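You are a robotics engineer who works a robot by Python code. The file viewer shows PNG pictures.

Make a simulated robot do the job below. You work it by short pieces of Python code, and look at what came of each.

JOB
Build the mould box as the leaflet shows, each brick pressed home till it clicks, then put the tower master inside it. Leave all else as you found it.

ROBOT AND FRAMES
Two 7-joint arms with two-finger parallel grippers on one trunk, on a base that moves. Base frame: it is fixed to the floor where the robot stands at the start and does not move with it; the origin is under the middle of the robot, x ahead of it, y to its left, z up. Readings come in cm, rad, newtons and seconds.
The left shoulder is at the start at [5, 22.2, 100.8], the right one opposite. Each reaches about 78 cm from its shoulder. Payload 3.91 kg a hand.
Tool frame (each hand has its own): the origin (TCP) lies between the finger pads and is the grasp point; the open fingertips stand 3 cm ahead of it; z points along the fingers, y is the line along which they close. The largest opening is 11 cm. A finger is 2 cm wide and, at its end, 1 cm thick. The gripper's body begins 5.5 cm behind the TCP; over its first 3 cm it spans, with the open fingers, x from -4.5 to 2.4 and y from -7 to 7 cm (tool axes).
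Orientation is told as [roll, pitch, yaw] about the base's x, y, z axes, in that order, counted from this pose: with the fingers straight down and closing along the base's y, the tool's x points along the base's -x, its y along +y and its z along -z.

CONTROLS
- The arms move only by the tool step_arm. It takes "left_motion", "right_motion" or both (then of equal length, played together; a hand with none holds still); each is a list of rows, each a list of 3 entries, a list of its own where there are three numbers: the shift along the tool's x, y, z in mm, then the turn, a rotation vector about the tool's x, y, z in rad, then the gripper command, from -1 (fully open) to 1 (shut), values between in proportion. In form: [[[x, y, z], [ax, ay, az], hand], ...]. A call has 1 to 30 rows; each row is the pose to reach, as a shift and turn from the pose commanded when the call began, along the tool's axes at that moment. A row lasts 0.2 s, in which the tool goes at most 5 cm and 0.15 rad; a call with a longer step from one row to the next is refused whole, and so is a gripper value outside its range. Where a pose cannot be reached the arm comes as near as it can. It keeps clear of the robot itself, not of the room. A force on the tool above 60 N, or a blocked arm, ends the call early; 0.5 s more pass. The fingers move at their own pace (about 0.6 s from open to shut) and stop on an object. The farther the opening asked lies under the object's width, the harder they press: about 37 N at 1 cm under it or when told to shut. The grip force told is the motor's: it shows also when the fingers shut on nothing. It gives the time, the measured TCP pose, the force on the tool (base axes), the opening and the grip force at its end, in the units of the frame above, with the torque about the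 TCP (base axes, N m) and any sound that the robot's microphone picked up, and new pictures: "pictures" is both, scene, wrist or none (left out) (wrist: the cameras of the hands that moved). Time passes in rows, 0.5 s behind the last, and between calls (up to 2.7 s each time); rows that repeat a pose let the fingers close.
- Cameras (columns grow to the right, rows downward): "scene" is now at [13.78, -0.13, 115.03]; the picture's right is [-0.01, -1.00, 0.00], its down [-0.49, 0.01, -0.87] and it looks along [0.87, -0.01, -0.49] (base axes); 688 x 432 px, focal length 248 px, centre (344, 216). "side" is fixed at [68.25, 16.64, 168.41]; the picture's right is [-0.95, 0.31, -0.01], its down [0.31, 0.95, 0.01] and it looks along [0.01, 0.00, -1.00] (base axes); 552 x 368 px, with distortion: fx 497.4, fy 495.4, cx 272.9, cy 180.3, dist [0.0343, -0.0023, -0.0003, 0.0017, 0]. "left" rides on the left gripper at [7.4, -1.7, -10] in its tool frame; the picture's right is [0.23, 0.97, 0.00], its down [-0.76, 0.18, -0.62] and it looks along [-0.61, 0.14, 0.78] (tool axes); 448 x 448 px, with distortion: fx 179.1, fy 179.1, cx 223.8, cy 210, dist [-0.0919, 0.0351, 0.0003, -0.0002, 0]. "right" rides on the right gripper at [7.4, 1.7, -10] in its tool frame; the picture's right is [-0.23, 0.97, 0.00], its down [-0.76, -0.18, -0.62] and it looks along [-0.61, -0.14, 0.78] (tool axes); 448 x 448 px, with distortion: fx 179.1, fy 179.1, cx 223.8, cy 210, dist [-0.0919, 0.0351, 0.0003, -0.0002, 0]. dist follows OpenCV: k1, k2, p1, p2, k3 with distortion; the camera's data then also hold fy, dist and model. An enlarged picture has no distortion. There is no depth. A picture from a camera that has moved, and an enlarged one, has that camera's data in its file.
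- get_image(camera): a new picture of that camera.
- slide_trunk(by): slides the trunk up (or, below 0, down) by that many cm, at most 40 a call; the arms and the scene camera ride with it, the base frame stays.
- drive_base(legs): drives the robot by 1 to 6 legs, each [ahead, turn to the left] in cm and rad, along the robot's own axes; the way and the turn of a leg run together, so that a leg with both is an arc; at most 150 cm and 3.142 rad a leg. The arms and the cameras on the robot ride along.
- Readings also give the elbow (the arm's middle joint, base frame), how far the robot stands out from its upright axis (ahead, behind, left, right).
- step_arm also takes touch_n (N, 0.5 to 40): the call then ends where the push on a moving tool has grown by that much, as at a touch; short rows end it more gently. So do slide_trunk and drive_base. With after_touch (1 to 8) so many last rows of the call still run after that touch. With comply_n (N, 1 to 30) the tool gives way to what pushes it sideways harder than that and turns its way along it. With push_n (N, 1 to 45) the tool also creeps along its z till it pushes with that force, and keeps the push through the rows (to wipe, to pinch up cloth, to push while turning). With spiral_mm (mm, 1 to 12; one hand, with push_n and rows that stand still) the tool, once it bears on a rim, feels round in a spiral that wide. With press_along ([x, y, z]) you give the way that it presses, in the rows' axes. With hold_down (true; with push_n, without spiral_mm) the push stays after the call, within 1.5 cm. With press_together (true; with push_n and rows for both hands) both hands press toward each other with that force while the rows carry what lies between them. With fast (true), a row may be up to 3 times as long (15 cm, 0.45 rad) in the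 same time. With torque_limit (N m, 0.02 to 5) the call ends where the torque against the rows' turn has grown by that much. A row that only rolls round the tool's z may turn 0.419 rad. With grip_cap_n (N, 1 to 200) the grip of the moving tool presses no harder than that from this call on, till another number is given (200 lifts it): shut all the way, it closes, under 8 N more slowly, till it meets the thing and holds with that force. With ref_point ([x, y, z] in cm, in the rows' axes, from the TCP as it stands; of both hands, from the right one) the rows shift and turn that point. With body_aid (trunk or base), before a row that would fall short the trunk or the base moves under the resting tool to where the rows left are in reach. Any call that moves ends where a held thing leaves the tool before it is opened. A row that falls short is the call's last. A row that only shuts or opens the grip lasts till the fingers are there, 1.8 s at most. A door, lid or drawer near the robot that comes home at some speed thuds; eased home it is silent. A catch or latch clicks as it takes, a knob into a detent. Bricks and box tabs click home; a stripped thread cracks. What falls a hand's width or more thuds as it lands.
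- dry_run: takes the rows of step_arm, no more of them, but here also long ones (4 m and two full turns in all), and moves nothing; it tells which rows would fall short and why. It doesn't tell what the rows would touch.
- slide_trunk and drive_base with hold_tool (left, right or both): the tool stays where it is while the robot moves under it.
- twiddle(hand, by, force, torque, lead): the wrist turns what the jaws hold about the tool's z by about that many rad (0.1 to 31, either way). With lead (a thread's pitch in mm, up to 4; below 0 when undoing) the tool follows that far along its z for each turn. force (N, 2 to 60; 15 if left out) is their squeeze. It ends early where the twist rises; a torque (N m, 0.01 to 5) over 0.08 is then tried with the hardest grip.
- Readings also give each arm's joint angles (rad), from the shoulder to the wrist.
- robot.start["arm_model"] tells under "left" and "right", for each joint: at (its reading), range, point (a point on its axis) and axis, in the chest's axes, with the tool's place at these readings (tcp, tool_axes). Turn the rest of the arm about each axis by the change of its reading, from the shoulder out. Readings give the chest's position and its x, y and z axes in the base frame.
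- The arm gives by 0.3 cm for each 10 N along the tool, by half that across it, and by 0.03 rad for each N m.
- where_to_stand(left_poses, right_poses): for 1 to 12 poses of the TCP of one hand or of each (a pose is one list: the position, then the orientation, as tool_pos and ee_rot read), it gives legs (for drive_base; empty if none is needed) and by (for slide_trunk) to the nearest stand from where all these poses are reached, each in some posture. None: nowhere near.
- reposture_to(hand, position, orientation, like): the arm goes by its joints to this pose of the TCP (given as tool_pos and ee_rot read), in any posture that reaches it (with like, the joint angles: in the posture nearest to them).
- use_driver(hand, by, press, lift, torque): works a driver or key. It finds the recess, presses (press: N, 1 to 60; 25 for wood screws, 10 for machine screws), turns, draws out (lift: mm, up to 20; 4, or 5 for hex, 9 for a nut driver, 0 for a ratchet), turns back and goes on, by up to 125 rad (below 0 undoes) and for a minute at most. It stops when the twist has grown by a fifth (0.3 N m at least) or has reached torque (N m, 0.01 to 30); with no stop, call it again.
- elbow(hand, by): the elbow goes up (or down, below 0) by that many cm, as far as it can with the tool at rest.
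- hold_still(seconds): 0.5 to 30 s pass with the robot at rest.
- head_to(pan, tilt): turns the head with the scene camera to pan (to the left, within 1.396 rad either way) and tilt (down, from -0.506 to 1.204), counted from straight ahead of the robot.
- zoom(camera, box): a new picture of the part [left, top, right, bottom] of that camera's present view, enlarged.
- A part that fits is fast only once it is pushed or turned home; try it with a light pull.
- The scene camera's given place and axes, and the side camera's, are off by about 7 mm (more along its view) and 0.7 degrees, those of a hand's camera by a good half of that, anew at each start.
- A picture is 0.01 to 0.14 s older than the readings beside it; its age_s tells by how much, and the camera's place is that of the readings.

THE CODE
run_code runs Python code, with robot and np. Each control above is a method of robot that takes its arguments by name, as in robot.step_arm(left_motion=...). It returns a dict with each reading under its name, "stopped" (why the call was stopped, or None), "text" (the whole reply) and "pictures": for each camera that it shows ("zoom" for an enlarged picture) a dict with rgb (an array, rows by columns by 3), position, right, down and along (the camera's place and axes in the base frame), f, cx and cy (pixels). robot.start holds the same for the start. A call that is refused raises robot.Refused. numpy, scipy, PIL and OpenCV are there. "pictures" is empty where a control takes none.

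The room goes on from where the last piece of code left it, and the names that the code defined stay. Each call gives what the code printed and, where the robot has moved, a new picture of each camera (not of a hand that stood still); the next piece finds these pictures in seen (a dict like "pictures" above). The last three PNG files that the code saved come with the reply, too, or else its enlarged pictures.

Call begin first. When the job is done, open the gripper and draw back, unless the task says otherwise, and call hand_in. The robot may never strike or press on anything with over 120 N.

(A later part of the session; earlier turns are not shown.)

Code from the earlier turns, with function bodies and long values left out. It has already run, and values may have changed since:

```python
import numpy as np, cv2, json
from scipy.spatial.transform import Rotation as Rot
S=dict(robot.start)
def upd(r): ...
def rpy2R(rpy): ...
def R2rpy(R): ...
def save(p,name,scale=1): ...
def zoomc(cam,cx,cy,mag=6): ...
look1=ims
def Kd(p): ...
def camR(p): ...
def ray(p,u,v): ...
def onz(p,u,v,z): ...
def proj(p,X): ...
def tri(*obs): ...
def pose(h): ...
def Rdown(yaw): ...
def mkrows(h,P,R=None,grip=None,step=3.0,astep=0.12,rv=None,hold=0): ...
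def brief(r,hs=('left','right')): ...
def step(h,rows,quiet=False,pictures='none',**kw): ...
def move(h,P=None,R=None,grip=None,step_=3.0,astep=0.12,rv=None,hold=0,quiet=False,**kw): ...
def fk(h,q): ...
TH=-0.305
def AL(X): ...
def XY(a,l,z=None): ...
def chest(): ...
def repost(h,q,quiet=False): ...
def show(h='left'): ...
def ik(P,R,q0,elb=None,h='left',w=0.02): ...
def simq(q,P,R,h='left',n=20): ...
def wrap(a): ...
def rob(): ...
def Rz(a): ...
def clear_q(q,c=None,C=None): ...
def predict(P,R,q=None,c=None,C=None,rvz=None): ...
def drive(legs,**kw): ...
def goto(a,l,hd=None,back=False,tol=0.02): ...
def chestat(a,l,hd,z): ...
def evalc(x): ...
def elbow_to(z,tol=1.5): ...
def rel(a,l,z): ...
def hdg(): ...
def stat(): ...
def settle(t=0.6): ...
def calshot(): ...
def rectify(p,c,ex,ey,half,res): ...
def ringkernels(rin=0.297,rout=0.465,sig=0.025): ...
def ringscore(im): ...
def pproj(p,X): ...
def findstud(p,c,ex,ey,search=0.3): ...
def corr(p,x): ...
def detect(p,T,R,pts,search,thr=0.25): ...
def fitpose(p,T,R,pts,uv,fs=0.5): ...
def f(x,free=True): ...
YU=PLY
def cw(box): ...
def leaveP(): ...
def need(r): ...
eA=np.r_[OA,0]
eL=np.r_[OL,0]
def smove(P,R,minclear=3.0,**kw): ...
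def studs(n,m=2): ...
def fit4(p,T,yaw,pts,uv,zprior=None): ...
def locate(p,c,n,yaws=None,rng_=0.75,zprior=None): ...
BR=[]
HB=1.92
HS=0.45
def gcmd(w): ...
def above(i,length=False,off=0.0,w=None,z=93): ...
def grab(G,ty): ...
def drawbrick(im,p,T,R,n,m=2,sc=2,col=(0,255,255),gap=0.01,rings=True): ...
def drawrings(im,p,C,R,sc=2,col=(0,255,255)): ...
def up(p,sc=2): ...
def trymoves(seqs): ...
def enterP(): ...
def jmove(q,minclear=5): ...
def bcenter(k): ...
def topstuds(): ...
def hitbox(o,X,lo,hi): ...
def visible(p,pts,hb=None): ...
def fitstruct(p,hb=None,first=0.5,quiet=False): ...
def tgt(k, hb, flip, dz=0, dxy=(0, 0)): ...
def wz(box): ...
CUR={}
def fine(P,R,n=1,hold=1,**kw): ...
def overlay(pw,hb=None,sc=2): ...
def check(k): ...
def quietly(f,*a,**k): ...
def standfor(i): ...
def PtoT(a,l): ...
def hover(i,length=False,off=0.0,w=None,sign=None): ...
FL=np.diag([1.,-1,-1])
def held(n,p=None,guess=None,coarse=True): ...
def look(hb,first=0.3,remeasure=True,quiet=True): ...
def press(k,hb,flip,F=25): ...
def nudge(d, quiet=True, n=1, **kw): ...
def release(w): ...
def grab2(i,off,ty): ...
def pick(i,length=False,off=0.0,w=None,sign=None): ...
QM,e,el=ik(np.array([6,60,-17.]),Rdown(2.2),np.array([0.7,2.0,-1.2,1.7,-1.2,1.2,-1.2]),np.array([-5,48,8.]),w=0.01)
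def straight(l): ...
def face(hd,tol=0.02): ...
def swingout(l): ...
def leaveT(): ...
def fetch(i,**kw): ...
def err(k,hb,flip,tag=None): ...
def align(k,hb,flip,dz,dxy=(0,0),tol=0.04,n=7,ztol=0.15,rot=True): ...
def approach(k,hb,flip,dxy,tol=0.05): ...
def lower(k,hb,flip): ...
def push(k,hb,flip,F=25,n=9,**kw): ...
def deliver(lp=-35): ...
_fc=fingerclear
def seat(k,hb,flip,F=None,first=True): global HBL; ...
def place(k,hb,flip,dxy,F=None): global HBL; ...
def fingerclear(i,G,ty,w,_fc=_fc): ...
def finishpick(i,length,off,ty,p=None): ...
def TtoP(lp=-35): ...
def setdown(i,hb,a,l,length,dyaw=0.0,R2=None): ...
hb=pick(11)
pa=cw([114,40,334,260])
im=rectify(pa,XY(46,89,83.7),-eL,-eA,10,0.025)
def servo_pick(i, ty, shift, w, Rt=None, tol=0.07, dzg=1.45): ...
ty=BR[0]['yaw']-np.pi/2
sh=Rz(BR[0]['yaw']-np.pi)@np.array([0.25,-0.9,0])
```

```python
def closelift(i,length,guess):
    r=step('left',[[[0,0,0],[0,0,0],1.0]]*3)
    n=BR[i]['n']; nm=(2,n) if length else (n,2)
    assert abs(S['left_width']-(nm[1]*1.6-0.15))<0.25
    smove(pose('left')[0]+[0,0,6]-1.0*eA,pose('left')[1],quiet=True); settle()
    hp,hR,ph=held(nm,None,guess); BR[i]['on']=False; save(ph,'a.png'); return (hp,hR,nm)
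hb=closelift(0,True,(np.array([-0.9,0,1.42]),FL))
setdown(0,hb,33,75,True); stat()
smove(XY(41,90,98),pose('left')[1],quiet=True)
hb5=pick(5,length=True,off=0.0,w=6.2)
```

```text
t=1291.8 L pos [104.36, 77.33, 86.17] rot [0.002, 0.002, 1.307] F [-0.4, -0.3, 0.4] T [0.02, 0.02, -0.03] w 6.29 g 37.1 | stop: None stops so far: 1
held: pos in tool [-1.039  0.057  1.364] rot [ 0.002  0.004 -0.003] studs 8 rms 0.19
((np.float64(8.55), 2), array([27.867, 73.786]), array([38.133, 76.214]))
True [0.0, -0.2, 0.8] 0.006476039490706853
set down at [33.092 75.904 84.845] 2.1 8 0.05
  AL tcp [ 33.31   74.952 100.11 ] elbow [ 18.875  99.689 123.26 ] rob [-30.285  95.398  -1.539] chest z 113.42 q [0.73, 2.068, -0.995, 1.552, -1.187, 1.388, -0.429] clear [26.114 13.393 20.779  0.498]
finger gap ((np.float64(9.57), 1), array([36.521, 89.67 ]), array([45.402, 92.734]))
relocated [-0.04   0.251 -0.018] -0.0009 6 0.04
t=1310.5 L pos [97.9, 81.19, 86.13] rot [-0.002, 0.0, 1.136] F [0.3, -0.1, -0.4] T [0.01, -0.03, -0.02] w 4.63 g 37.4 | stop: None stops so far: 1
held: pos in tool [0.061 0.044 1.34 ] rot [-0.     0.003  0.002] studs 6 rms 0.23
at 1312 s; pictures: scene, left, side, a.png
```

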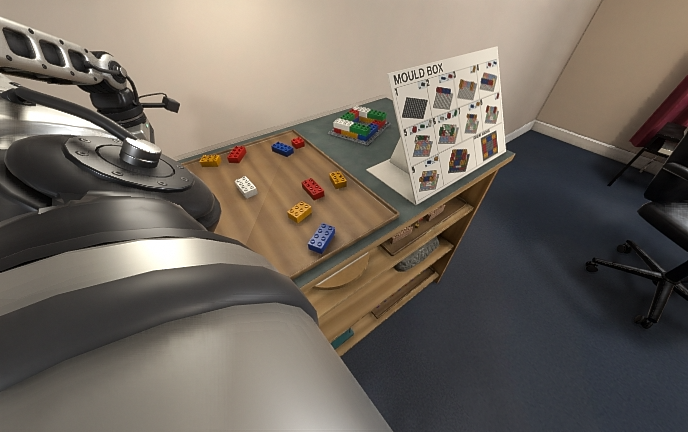

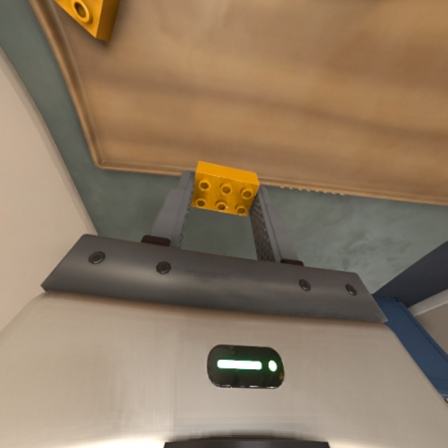

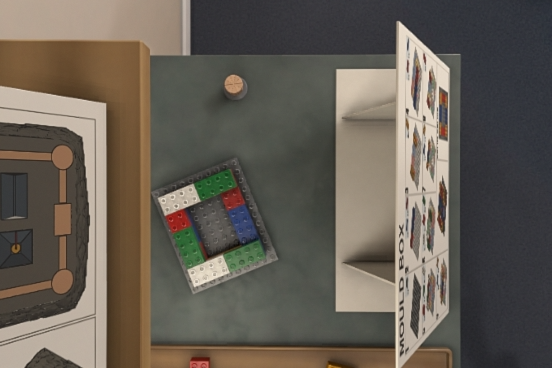

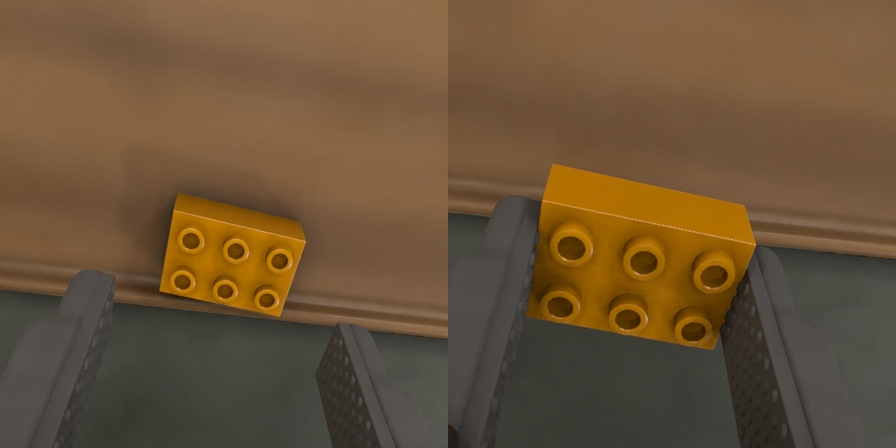

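```python
setdown(5,hb5,25,84,True); stat()
quietly(face,-np.pi/2); quietly(straight,82); stat()
def tilt_pick(i,length,off,w,th=0.3):
    b=BR[i]; ty=b['yaw']+(np.pi/2 if length else 0); ty=TH+(wrap(2*(ty-TH))/2)
    Rt=Rdown(ty)@Rot.from_rotvec([0,-th,0]).as_matrix(); hv=np.array([np.cos(ty),np.sin(ty),0])
    print('fingers',_fc(i,b['T']-off*hv,ty,w))
    shift=-off*hv-3*Rt[:,2]*[1,1,0]
    dzg=-HS-HB+0.95-3*Rt[2,2]
    smove(b['T']+shift+[0,0,11]-8*eA,Rt,grip=gcmd(w),quiet=True,astep=0.14)
    r=servo_pick(i,ty,shift,w,Rt,tol=0.12,dzg=dzg); stat()
    assert not r['stopped']
    P,R=CUR['p']; Rb=Rz(ty+np.pi); guess=(R.T@(b['T']-P),R.T@Rb)
    r=step('left',[[[0,0,0],[0,0,0],1.0]]*3)
    assert abs(S['left_width']-((b['n'] if length else 2)*1.6-0.15))<0.25
    smove(pose('left')[0]+[0,0,6]-1.5*eA,pose('left')[1],quiet=True); b['on']=False
    return guess
def tilt_down(i,g,a,l,length):
    P,R=pose('left'); w=S['left_width']+1.4; o=R@g[0]; ty=np.arctan2(-R[1,0],-R[0,0])
    fc=fingerclear(i,XY(a,l,0),ty,w); print(fc); assert fc[0][0]>1.5
    tg=XY(a,l,84.88)-o
    smove(tg+[0,0,5.5],R,quiet=True); smove(tg+[0,0,0.6],R,quiet=True)
    r=quietly(move,'left',tg-[0,0,0.7],R,step_=0.12,touch_n=3,hold=2); print(r['stopped'] is not None,S['left_tool_pos'][2]-tg[2])
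    assert S['left_tool_pos'][2]<tg[2]+0.3
    step('left',[[[0,0,0],[0,0,0],gcmd(w)]]*2,quiet=True)
    step('left',[[(R.T@np.array([0,0,z])).tolist(),[0,0,0],gcmd(w)] for z in (10,30,57)],quiet=True); settle()
    p=cw([149,60,299,210]); yaw=ty+(np.pi/2 if length else 0)
    T,yaw,k,e=locate(p,XY(a,l,84.88),BR[i]['n'],yaws=yaw+np.arange(-0.15,0.16,0.025)); save(p,'a.png')
    BR[i].update(T=T,yaw=yaw,on=True); print('set down at',AL(T),round(np.degrees(yaw-TH),1),k,round(e,2))
    P,R=pose('left'); smove([P[0],P[1],99],R,quiet=True)
g=tilt_pick(2,False,0.3,4.8)
```

```text
((np.float64(5.12), 0), array([20.641, 82.456]), array([29.359, 85.544]))
True [-0.1, 0.2, 1.4] -0.04030465100237279
set down at [24.959 83.802 84.815] -7.1 6 0.03
  AL tcp [24.96  83.824 99.95 ] elbow [ 10.769 105.923 131.27 ] rob [-30.285  95.398  -1.539] chest z 113.39 q [0.702, 2.501, -1.215, 2.04, -1.037, 1.093, -0.627] clear [29.214 16.91  29.004  0.065]
  AL tcp [24.621 68.684 99.96 ] elbow [ 11.246  91.322 131.23 ] rob [-30.147  82.106  -1.573] chest z 113.42 q [0.702, 2.501, -1.215, 2.039, -1.035, 1.093, -0.628] clear [14.828 17.171 29.589  0.065]
fingers ((np.float64(1.07), 1), array([46.626, 68.733]), array([52.975, 75.515]))
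Traceback (most recent call last):
  File "code76", line 31, in <module>
    g=tilt_pick(2,False,0.3,4.8)
  File "code76", line 10, in tilt_pick
    smove(b['T']+shift+[0,0,11]-8*eA,Rt,grip=gcmd(w),quiet=True,astep=0.14)
    ~~~~~^^^^^^^^^^^^^^^^^^^^^^^^^^^^^^^^^^^^^^^^^^^^^^^^^^^^^^^^^^^^^^^^^^
  File "code37", line 6, in smove
    raise RuntimeError(f'unsafe move: clear {cl} err {err:.2f} q {q}')
RuntimeError: unsafe move: clear [14.857 16.619 15.368 -0.107] err 0.00 q [ 1.192  2.313 -1.546  1.527 -1.309  1.031 -3.109]
at 1323 s; pictures: scene, right, left, side, 1267_zoom.png
```

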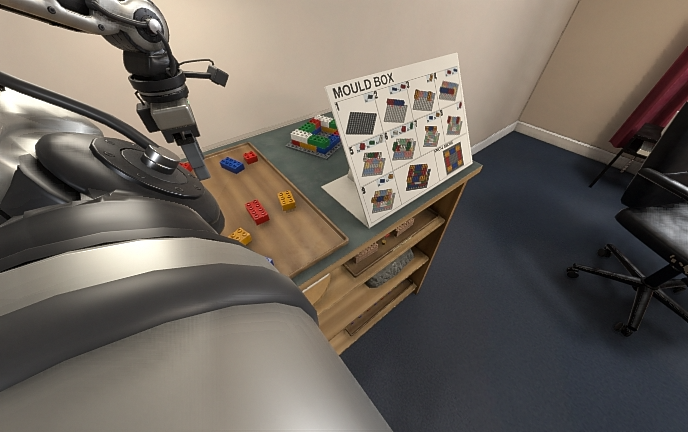

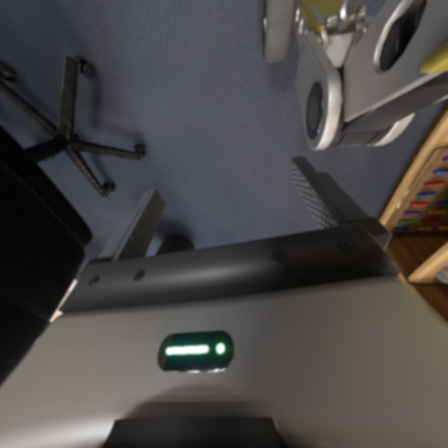

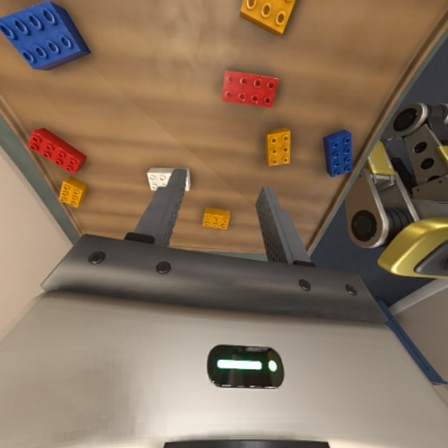

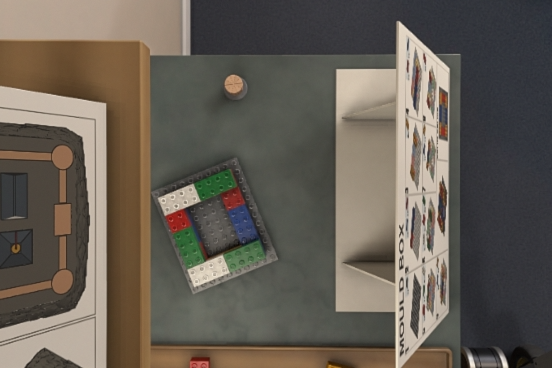

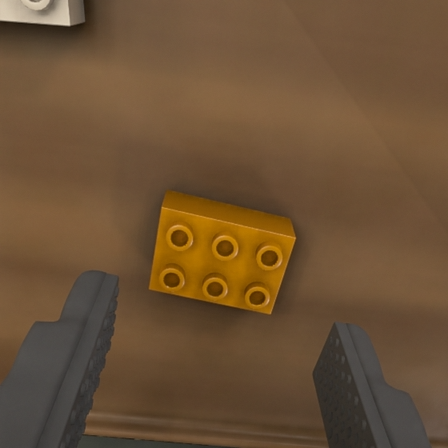

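```python
def tilt_pick(i,length,off,w,th=0.3):
    b=BR[i]; ty=b['yaw']+(np.pi/2 if length else 0); ty=TH+(wrap(2*(ty-TH))/2)
    hv=np.array([np.cos(ty),np.sin(ty),0]); ty+=np.pi
    Rt=Rdown(ty)@Rot.from_rotvec([0,th,0]).as_matrix()
    print('fingers',_fc(i,b['T']-off*hv,ty,w),'z',Rt[:,2]@hv)
    shift=-off*hv-3*Rt[:,2]*[1,1,0]
    dzg=-HS-HB+0.95-3*Rt[2,2]
    smove(b['T']+shift+[0,0,11]-8*eA,Rt,grip=gcmd(w),quiet=True,astep=0.14)
    r=servo_pick(i,ty,shift,w,Rt,tol=0.12,dzg=dzg); stat()
    assert not r['stopped']
    P,R=CUR['p']; Rb=Rz(ty+np.pi); guess=(R.T@(b['T']-P),R.T@Rb)
    r=step('left',[[[0,0,0],[0,0,0],1.0]]*3)
    assert abs(S['left_width']-((b['n'] if length else 2)*1.6-0.15))<0.25
    smove(pose('left')[0]+[0,0,6]-1.5*eA,pose('left')[1],quiet=True); b['on']=False
    return guess
g=tilt_pick(2,False,0.3,4.8)
```

```text
fingers ((np.float64(1.07), 1), array([46.626, 68.733]), array([52.975, 75.515])) z 0.29552020666133955
  d [-0.242  0.222 -3.759] 7 0.15
  d [ 0.031 -0.284 -0.068] 8 0.25
  d [ 0.02  -0.052  0.041] 8 0.25
[-0.645  1.094  1.422] [0.7, 0.5, -0.3]
  AL tcp [48.928 72.929 86.23 ] elbow [ 20.485  84.984 117.64 ] rob [-30.617  82.     -1.57 ] chest z 113.42 q [0.997, 1.936, -1.876, 0.979, -0.698, 0.763, -0.445] clear [31.541 20.277  5.936  0.63 ]
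t=1333.1 L pos [100.08, 61.31, 86.25] rot [0.001, 0.297, 2.107] F [-0.4, 0.6, 0.2] T [-0.03, -0.04, -0.04] w 3.06 g 36.4 | stop: None stops so far: 1
at 1334 s; pictures: scene, left, side, a.png
```

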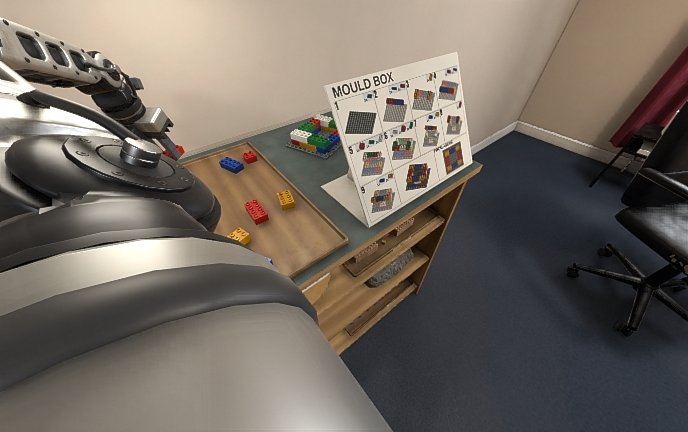

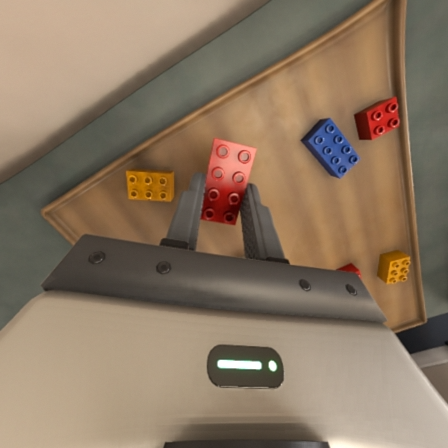

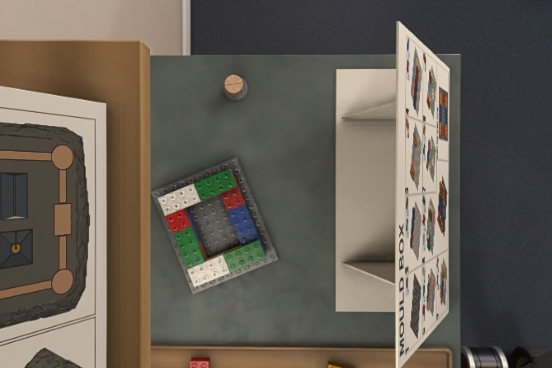

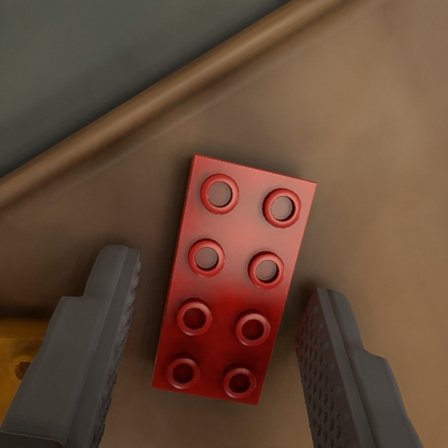

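```python
tilt_down(2,g,35,65,False); stat()
g=tilt_pick(1,True,0.6,6.0)
```

```text
((np.float64(6.17), 0), array([31.935, 61.739]), array([38.065, 68.261]))
True -0.12292635014229347
set down at [35.442 64.778 84.833] 137.8 7 0.21
  AL tcp [34.261 65.837 99.5  ] elbow [ 12.902  87.293 132.37 ] rob [-30.617  82.     -1.57 ] chest z 113.5 q [0.532, 2.44, -1.288, 1.824, -0.935, 0.698, 0.171] clear [19.198 14.771 20.726  0.126]
fingers ((np.float64(11.22), 0), array([47.484, 75.702]), array([53.964, 83.83 ])) z 0.2955202066613395
  d [-0.145 -0.044 -3.493] 6 0.07
  d [-0.145  0.036  0.093] 6 0.09
  d [-0.069  0.097 -0.004] 6 0.08
[-0.98   1.147  1.489] [-0.1, 0.2, 0.9]
  AL tcp [49.84  80.324 86.34 ] elbow [ 19.417  88.212 116.46 ] rob [-30.617  82.     -1.57 ] chest z 113.51 q [1.239, 2.04, -2.032, 0.913, -0.794, 0.829, -0.433] clear [32.82  21.385  5.047  0.526]
t=1352.3 L pos [103.17, 68.07, 86.34] rot [-0.002, 0.298, 2.231] F [-0.1, -0.3, -0.2] T [0.01, 0.01, 0.0] w 4.64 g 36.9 | stop: None stops so far: 1
at 1353 s; pictures: scene, left, side, a.png
```

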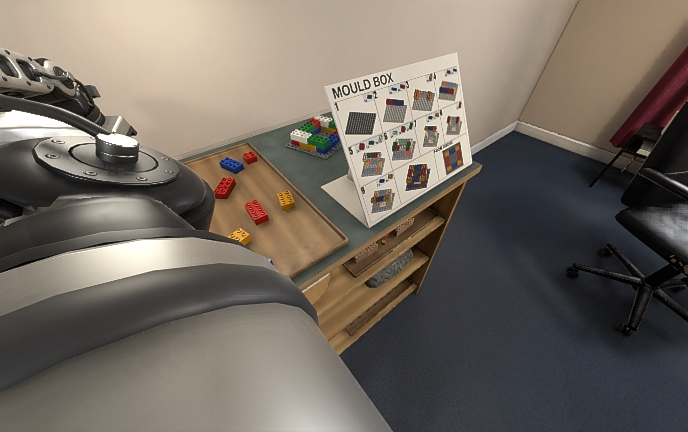

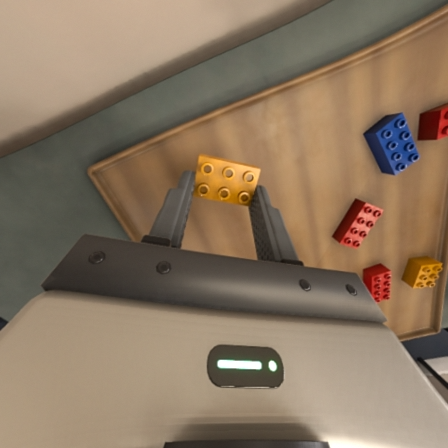

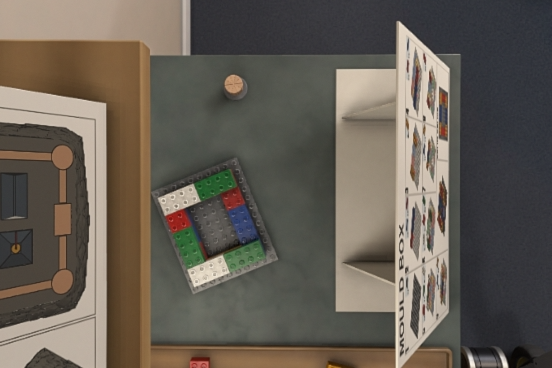

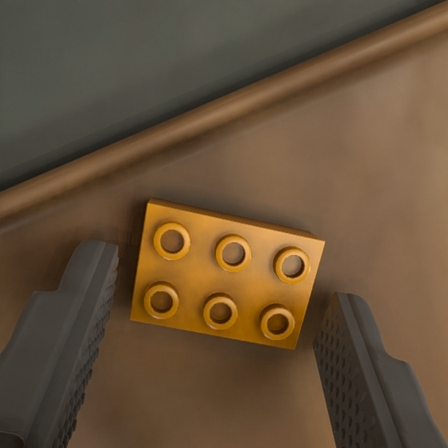

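```python
tilt_down(1,g,39,84.5,True); stat()
r=upd(robot.slide_trunk(by=121-S['chest position'][2])); stat()
jmove(QM); need(quietly(goto,-32,92,None,back=True)); stat()
hb=pick(0); deliver(); place(12,hb,0.0,(-0.25,0)); stat()
```

```text
((np.float64(3.03), 0), array([35.747, 80.42 ]), array([42.253, 88.58 ]))
True 0.05229720183889697
set down at [39.114 84.361 84.801] 235.6 6 0.05
Traceback (most recent call last):
  File "code79", line 2, in <module>
    tilt_down(1,g,39,84.5,True); stat()
    ~~~~~~~~~^^^^^^^^^^^^^^^^^^
  File "code76", line 30, in tilt_down
    P,R=pose('left'); smove([P[0],P[1],99],R,quiet=True)
                      ~~~~~^^^^^^^^^^^^^^^^^^^^^^^^^^^^^
  File "code37", line 6, in smove
    raise RuntimeError(f'unsafe move: clear {cl} err {err:.2f} q {q}')
RuntimeError: unsafe move: clear [33.303 14.862 17.002 -0.063] err 0.00 q [ 0.86   2.629 -1.723  1.637 -0.819  0.793 -0.3  ]
at 1360 s; pictures: scene, left, side, a.png
```

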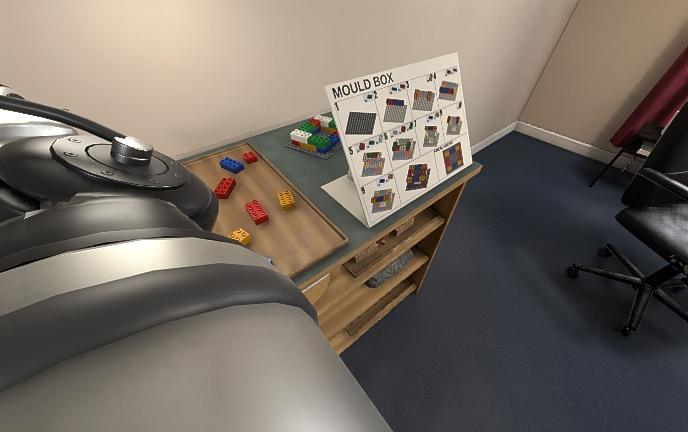

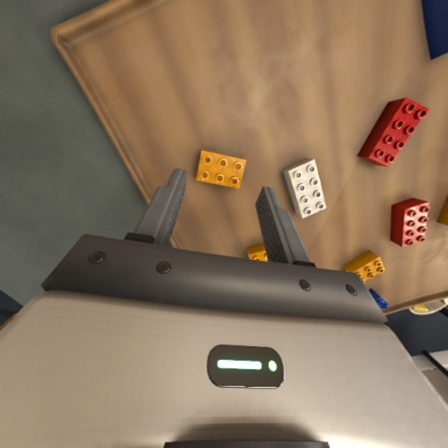

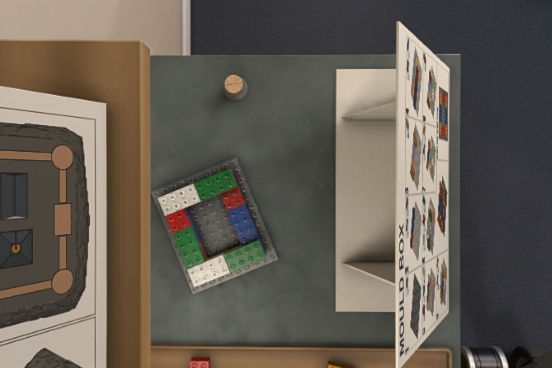

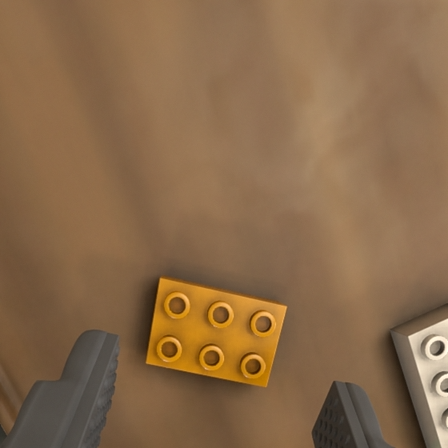

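```python
r=upd(robot.slide_trunk(by=121-S['chest position'][2])); stat()
jmove(QM); need(quietly(goto,-32,92,None,back=True)); stat()
hb=pick(0); deliver(); place(12,hb,0.0,(-0.25,0)); stat()
```

```text
AL tcp [37.694 85.17  99.36 ] elbow [ 10.759  95.865 134.16 ] rob [-30.617  82.     -1.57 ] chest z 120.86 q [0.932, 2.524, -1.881, 1.648, -0.885, 0.623, -0.272] clear [35.246 13.396 17.018  0.042]
  AL tcp [ 28.18   96.307 103.85 ] elbow [  7.133 112.012 134.38 ] rob [-31.867  91.766  -1.4  ] chest z 120.85 q [0.935, 2.498, -1.497, 1.878, -1.159, 1.134, -1.635] clear [42.531 11.976 26.994  0.068]
finger gap ((np.float64(4.08), 2), array([31.955, 72.119]), array([34.229, 79.688]))
relocated [ 0.101 -0.142 -0.046] 0.0023 8 0.08
t=1375.3 L pos [85.59, 68.81, 86.49] rot [0.001, -0.004, -0.269] F [-0.3, 0.5, 0.2] T [-0.02, 0.0, -0.01] w 3.04 g 37.1 | stop: None stops so far: 1
held: pos in tool [-0.251  0.03   1.605] rot [ 0.     0.002 -0.006] studs 8 rms 0.17
  AL tcp [ -4.373  67.072 111.86 ] elbow [ 19.292  81.882 122.91 ] rob [-31.873  91.816  -1.4  ] chest z 120.81 q [1.674, 1.155, -1.26, 2.351, -1.251, 1.824, -0.595] clear [23.194 18.152 36.793  0.162]
drive [[0.0, -0.21]] -> [-32.146  91.951  -1.617] t 1382.7 stop: None
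drive [[72.01, 0.0]] -> [-36.557  17.248  -1.638] t 1386.6 stop: None
drive [[0.0, 0.1]] -> [-36.226  17.761  -1.543] t 1387.7 stop: None
drive [[52.78, 0.0]] -> [-35.236 -33.602  -1.545] t 1390.9 stop: None
drive [[0.0, 1.48]] -> [-34.491 -33.504  -0.848] t 1398.3 stop: stopped in leg 1: the robot was blocked (the scanner: something stands in an arm's way); the commanded pose is now the measured one

Traceback (most recent call last):
  File "code57", line 52, in deliver
    leaveT(); quietly(TtoP,lp); enterP()
              ~~~~~~~^^^^^^^^^
  File "code49", line 6, in quietly
    with contextlib.redirect_stdout(buf): return f(*a,**k)
                                                 ~^^^^^^^^
  File "code63", line 4, in TtoP
    need(goto(-35,20)); need(goto(-35,lp)); need(goto(8,lp))
                                            ~~~~^^^^^^^^^^^^
  File "code34", line 11, in need
    if r is not None and r['stopped']: raise RuntimeError(r['stopped'])
                                       ^^^^^^^^^^^^^^^^^^^^^^^^^^^^^^^^
RuntimeError: stopped in leg 1: the robot was blocked (the scanner: something stands in an arm's way); the commanded pose is now the measured one
at 1398 s; pictures: scene, right, left, side, a.png
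```

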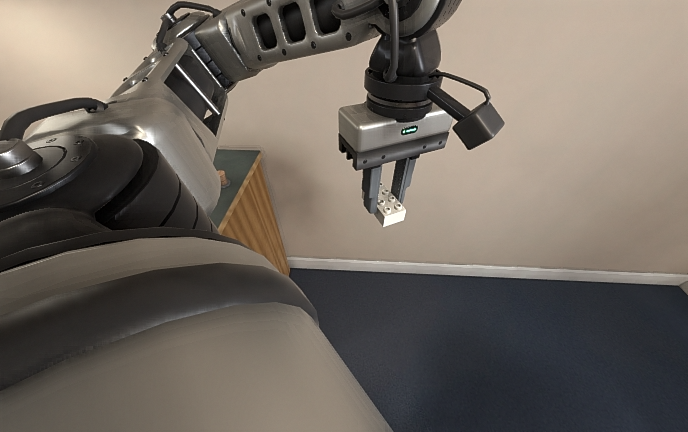

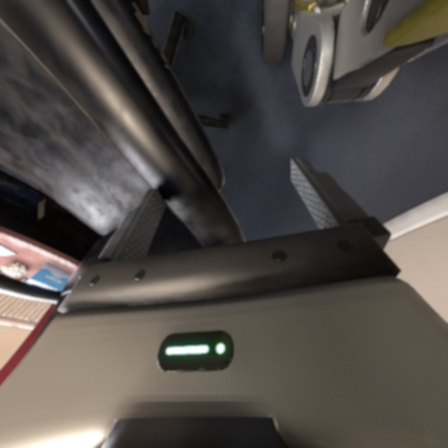

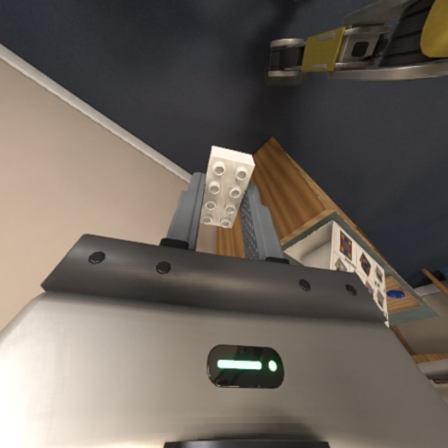

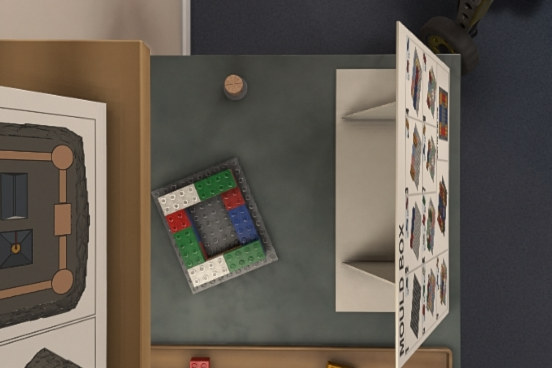

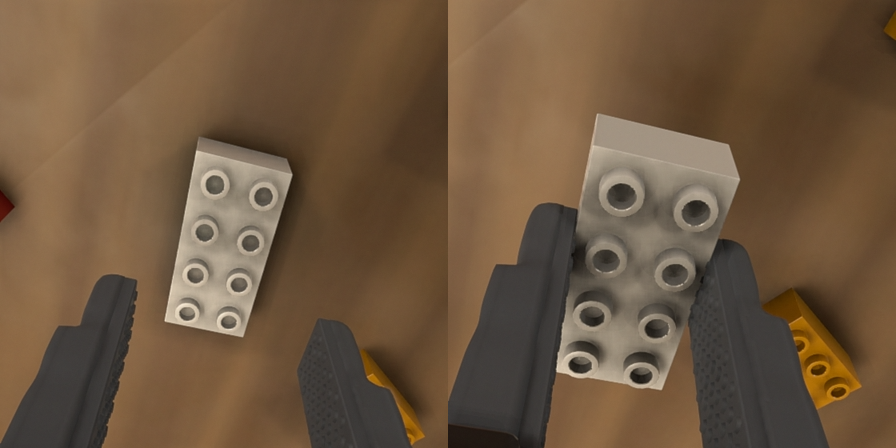

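```python
settle(); print(S['right_wrist_force'],S['right_joint angles'],AL(S['right_tool_pos']),AL(S['right_elbow']),S['stands out'],S['text'][-200:])
rp=seen['right']
print(AL(onz(rp,226,121,3)),AL(onz(rp,185,25,3)))
r=upd(robot.head_to(pan=-1.0,tilt=0.75)); sc=r['pictures']['scene']
a=zoomc('right',180,130,1.6)
save(np.hstack([cv2.resize(sc['rgb'],(1032,648)),cv2.resize(a['rgb'],(648,648))]),'a.png')
```

```text
[-0.4, -1.1, -0.4] [-0.703, 0.157, -0.002, 2.072, 0.003, -1.367, 0.002] [-44.97  -62.991  70.36 ] [-63.472 -41.883  96.8  ] [35.4, 29.3, 54.9, 34.2] stands out: [35.4, 29.3, 54.9, 34.2]
chest position: [-11.9, -15.13, 120.99]
chest axes: [[0.4064, -0.9137, 0.0], [0.9137, 0.4064, 0.0], [0.0, 0.0, 1.0]]
head pan, tilt: [0.902, 0.798]
stops so far: 2
[-44.979 -75.253   3.   ] [-72.108 -58.891   3.   ]
at 1401 s; pictures: scene, side, a.png
```

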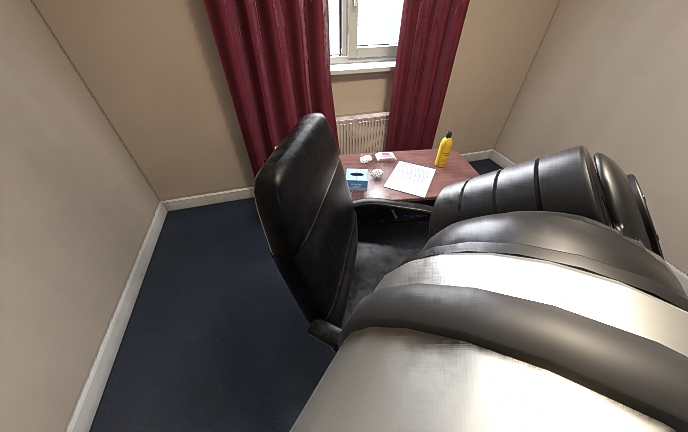

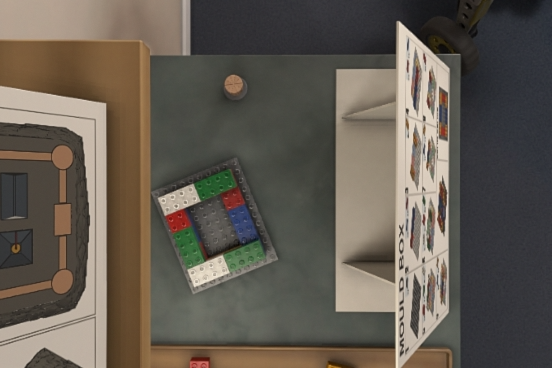

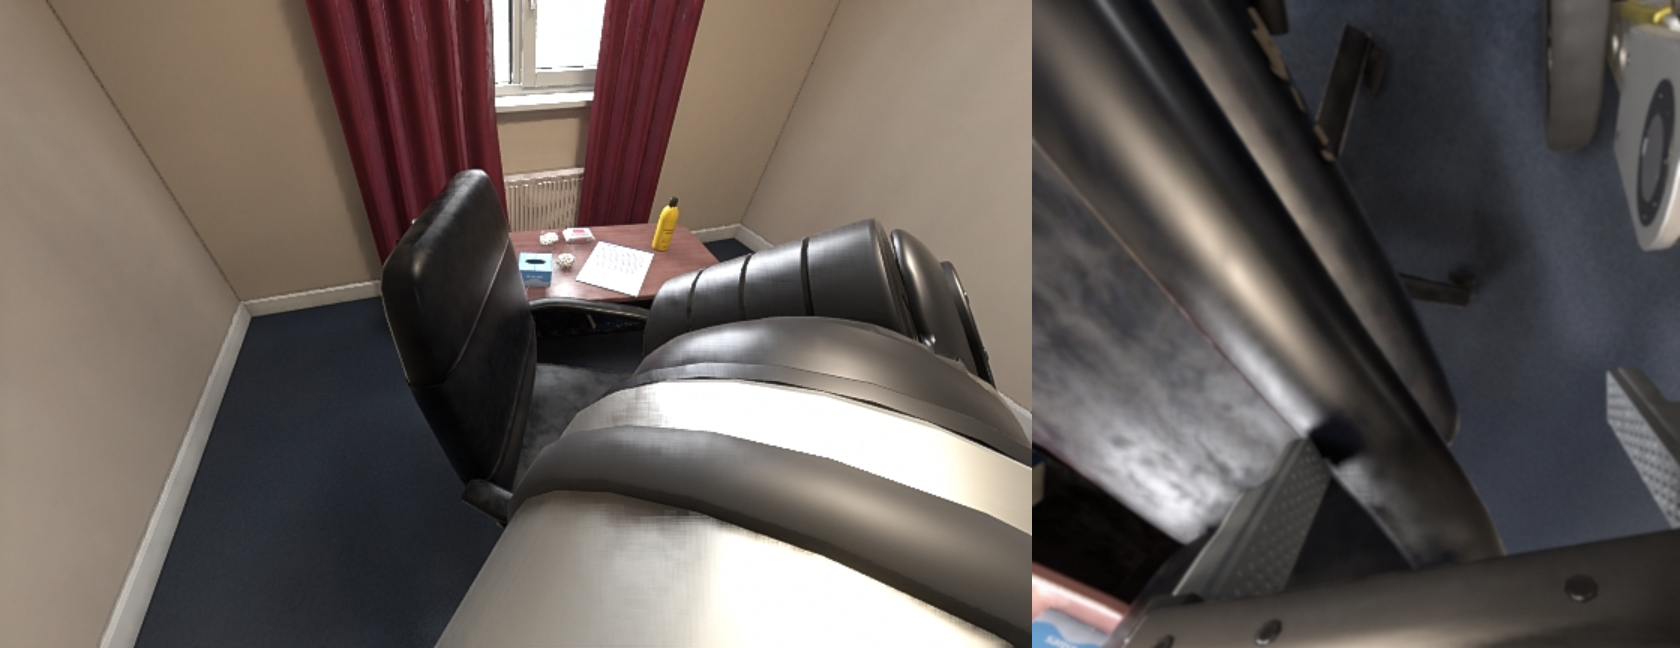

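```python
P,R=pose('right')
r=move('right',P+[0,0,7],R)
rows=mkrows('right',rel(21,-8,79),Rdown(hdg()+0.5)); print(robot.dry_run(right_motion=rows)['text'])
r=step('right',rows); print(S['right_joint angles'],S['stands out'])
c,C=chest(); print('elbow',C.T@(np.array(S['right_elbow'])-c))
r=upd(robot.head_to(pan=0.9,tilt=0.8))
save(sc['rgb'][:10,:10],'a.png')
```

```text
t=1402.3 R pos [-30.16, -40.01, 77.61] rot [-0.115, 0.003, -1.053] F [-1.1, 0.7, -0.3] T [-0.02, 0.02, -0.01] w 11.0 g 0.0 | stop: None stops so far: 2
right hand would fall short: row 1, 2, 3, 4, 5, 6, 7 (row 1: the arm would meet the robot's body; short by 1.1 cm and 0.017 rad; another posture of the arm reaches the last pose; with body_aid the robot looks for a place from which the rows are in reach)
t=1402.9 R pos [-28.61, -39.94, 77.73] rot [-0.107, 0.009, -1.016] F [0.0, -1.0, -0.2] T [0.0, 0.01, 0.0] w 11.0 g 0.0 | stop: None right hand out of reach, approached as far as the arm can: row 1 (row 1: the arm would meet the robot's body; short by 1.0 cm and 0.017 rad) stops so far: 2
[-0.723, 0.164, -0.033, 2.339, -0.007, -1.614, -0.003] [35.4, 29.3, 54.9, 32.4]
elbow [-12.836 -27.232 -23.493]
at 1405 s; pictures: scene, right, side, a.png
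```

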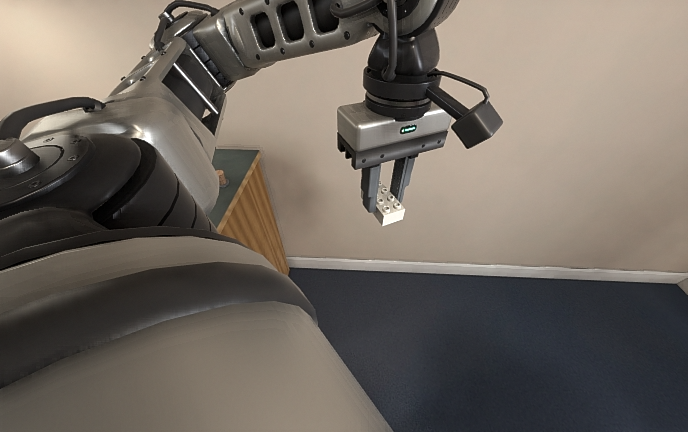

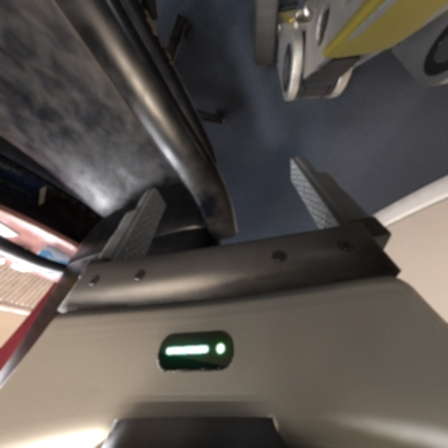

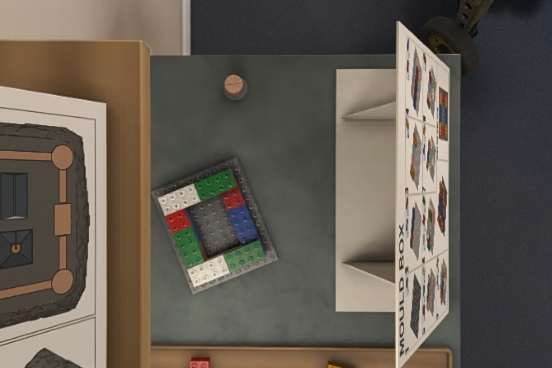

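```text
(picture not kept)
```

```python
for a,b in (((256,182),(501,292)),((315,115),(562,246)),((272,256),(497,352))):
    X,e=tri((sc,*a),(look1[3],*b)); print(AL(X),e)
rp2=seen['right']
for a,b in (((243,240),(236,232)),):
    X,e=tri((rp,*a),(rp2,*b)); print('armrest end',AL(X),e)
X,e=tri((sc,310,322),(rp2,232,232)); print(AL(X),e)
for z in (70,80,90,100): print(z,AL(onz(sc,290,290,z)))
```

```text
[-29.038 -90.899 101.31 ] [7.8, 6.6]
[ -46.347 -117.042  105.543] [0.1, 0.1]
[-29.29  -80.435  90.475] [3.3, 3.7]
armrest end [   3.912 -126.716    4.029] [0.3, 0.3]
[-33.492 -76.499  64.135] [2.6, 3.4]
70 [-30.089 -84.912  70.   ]
80 [-30.809 -78.593  80.   ]
90 [-31.53  -72.274  90.   ]
100 [-32.25  -65.955 100.   ]
at 1405 s; pictures: none, as the robot has not moved
```

```python
def TtoP(lp=-35):
    need(goto(-34,20)); need(goto(-33.5,-33)); need(goto(8,lp))
    need(drive([[19.3-rob()[0],0]]))
def PtoT(a,l):
    need(goto(-15,-34,None,back=True)); need(goto(-33.5,-33,None,back=True,tol=0.06)); need(goto(-34.5,l-45,None,back=True))
    need(goto(a,l,None,back=True)); print('at',rob())
need(goto(8,-35)); need(drive([[19.3-rob()[0],0]])); enterP(); place(12,hb,0.0,(-0.25,0)); stat()
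```

```text
drive [[0.0, 0.8]] -> [-34.995 -33.6    -0.054] t 1407.7 stop: None
drive [[0.0, 0.02]] -> [-34.908 -33.478  -0.033] t 1408.5 stop: None
drive [[42.93, 0.0]] -> [  8.564 -34.794  -0.029] t 1411.2 stop: None
drive [[10.74, 0.0]] -> [ 19.934 -35.345  -0.029] t 1412.9 stop: None
struct [80.684 21.642 83.171] rpy [-0.    -0.001 -1.494] studs 47 / 60 med 0.2
  hover off (u,v,z) mm [-2.2  0.9 29.2] rot mrad [ 2.  5. -5.] F [-0.7, 0.6, -0.2]
  low off (u,v,z) mm [-3.2  0.7  8.2] rot mrad [ 2.  5. -5.] F [-0.4, 0.6, -0.6]
  aligned off (u,v,z) mm [-0.2 -0.9  8.7] rot mrad [-6.  2.  2.] F [-0.3, -1.0, -0.4]
  touch off (u,v,z) mm [-0.3  0.1  3.4] rot mrad [-1. -4. -3.] F [0.2, -0.4, -0.4]
t=1438.5 L pos [76.07, 19.47, 88.65] rot [0.001, 0.001, 1.661] F [-2.0, -2.1, 28.4] T [0.05, 0.2, -0.14] w 3.04 g 36.9 | stop: None heard: click stops so far: 2
  pushed off (u,v,z) mm [-0.   0.1  0.1] rot mrad [ 1.  3. -2.] F [-3.0, -2.8, 29.0]
released at [-1.5, -1.5, 7.9] now [0.8, 0.3, -0.3] w 4.2 []
struct [80.678 21.737 83.018] rpy [-0.001 -0.001 -1.485] studs 58 / 73 med 0.19
  placed brick off mm [0.047 0.053 0.082] 8
PLACED 12
  AL tcp [38.626 25.664 95.33 ] elbow [ 16.867  13.991 129.22 ] rob [ 19.975 -35.343  -0.029] chest z 121.05 q [0.867, 2.066, -1.48, 1.691, -1.271, 1.018, -1.592] clear [ 9.973 13.182 15.755  0.5  ]
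at 1443 s; pictures: scene, right, left, side, b.png
```

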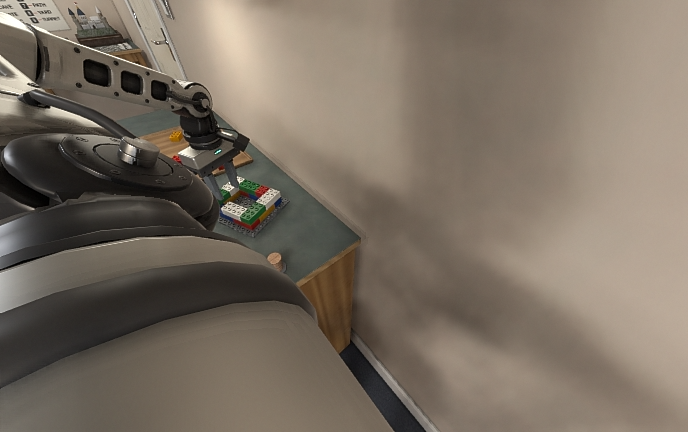

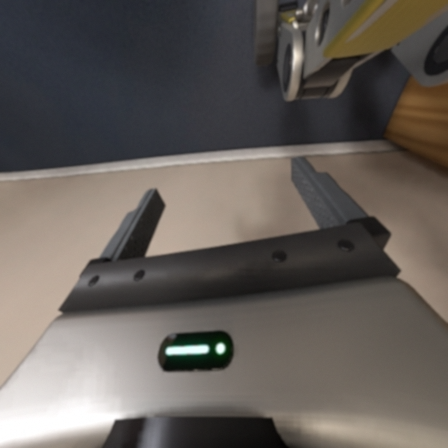

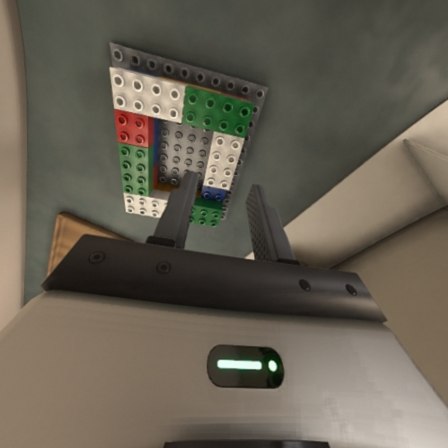

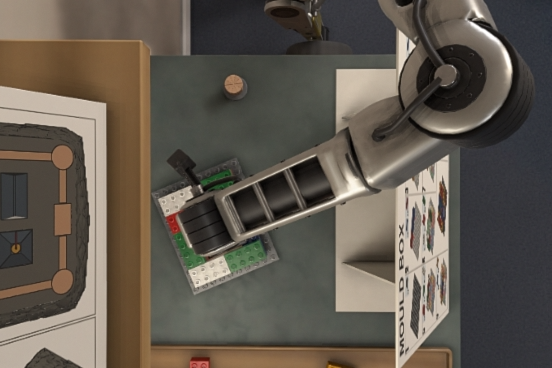

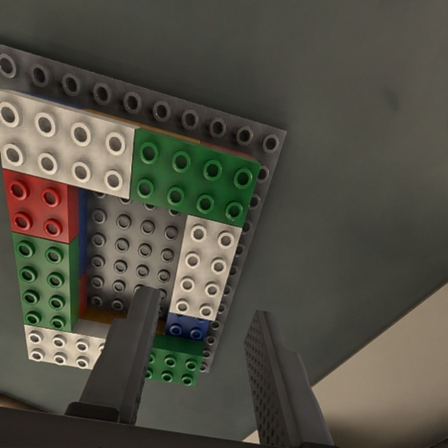

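```python
def fetch(i,l=None,**kw):
    a,l0=standfor(i); l=l or l0; leaveP(); quietly(PtoT,a,max(l,94)); swingout(l); print('stand',rob())
    return pick(i,**kw)
def overgap(k,hb,flip):
    P,R=tgt(k,hb,flip,dz=7)
    if abs(flip)>0.1: smove(XY(42,24,99),Rdown(YU+0.7),quiet=True,step_=4,astep=0.14)
    smove(P,R,step_=4,astep=0.14,quiet=True)
    hb,pw=look(hb,0.6,quiet=False)
    hb=align(k,hb,flip,2.9,(0,0),tol=0.1); hb,pw=look(hb); e,rv=err(k,hb,flip,'hover')
    nudge([0,0,2.25-e[2]],n=2); hb,pw=look(hb,remeasure=False)
    hb=align(k,hb,flip,2.2,(0,0),tol=0.025,n=10); hb,pw=look(hb); e,rv=err(k,hb,flip,'over gap')
    return hb,pw
hb=fetch(7,l=65,length=True,w=4.6); deliver()
k=11; flip=0.0; hb,pw=overgap(k,hb,flip); save(overlay(pw,hb),'b.png')
```

```text
AL tcp [ 49.577 -12.918 112.48 ] elbow [ 39.409  12.952 123.87 ] rob [ 19.975 -35.343  -0.029] chest z 121.14 q [1.712, 1.161, -1.274, 2.346, -1.223, 1.833, -0.607] clear [13.247  7.953  4.689  0.167]
stand [-31.03   65.463  -1.577]
finger gap ((np.float64(2.21), 6), array([41.37 , 52.594]), array([48.493, 54.678]))
relocated [-0.079  0.008 -0.025] 0.0021 4 0.35
t=1481.5 L pos [90.56, 43.93, 86.09] rot [-0.003, -0.001, 1.241] F [-0.4, 0.0, -0.4] T [0.0, -0.01, -0.02] w 3.03 g 37.3 | stop: None stops so far: 2
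held: pos in tool [0.087 0.049 1.274] rot [ 0.     0.002 -0.006] studs 4 rms 0.37
  AL tcp [ -7.752  66.449 112.14 ] elbow [ 16.985  78.42  123.31 ] rob [-32.233  94.859  -1.526] chest z 121.18 q [1.695, 1.154, -1.274, 2.347, -1.244, 1.827, -0.599] clear [26.123 19.472 38.92   0.166]
  held moved [-0.03  -0.005  0.046]
struct [80.659 21.783 83.031] rpy [ 0.001  0.001 -1.484] studs 48 / 71 med 0.16
  hover off (u,v,z) mm [-0.9 -0.3 28.2] rot mrad [0. 1. 5.] F [-0.3, 0.1, 0.2]
  over gap off (u,v,z) mm [ 0.3  0.5 21.5] rot mrad [0. 0. 6.] F [-0.4, 0.8, -1.3]
at 1534 s; pictures: scene, right, left, side, a.png, b.png
```

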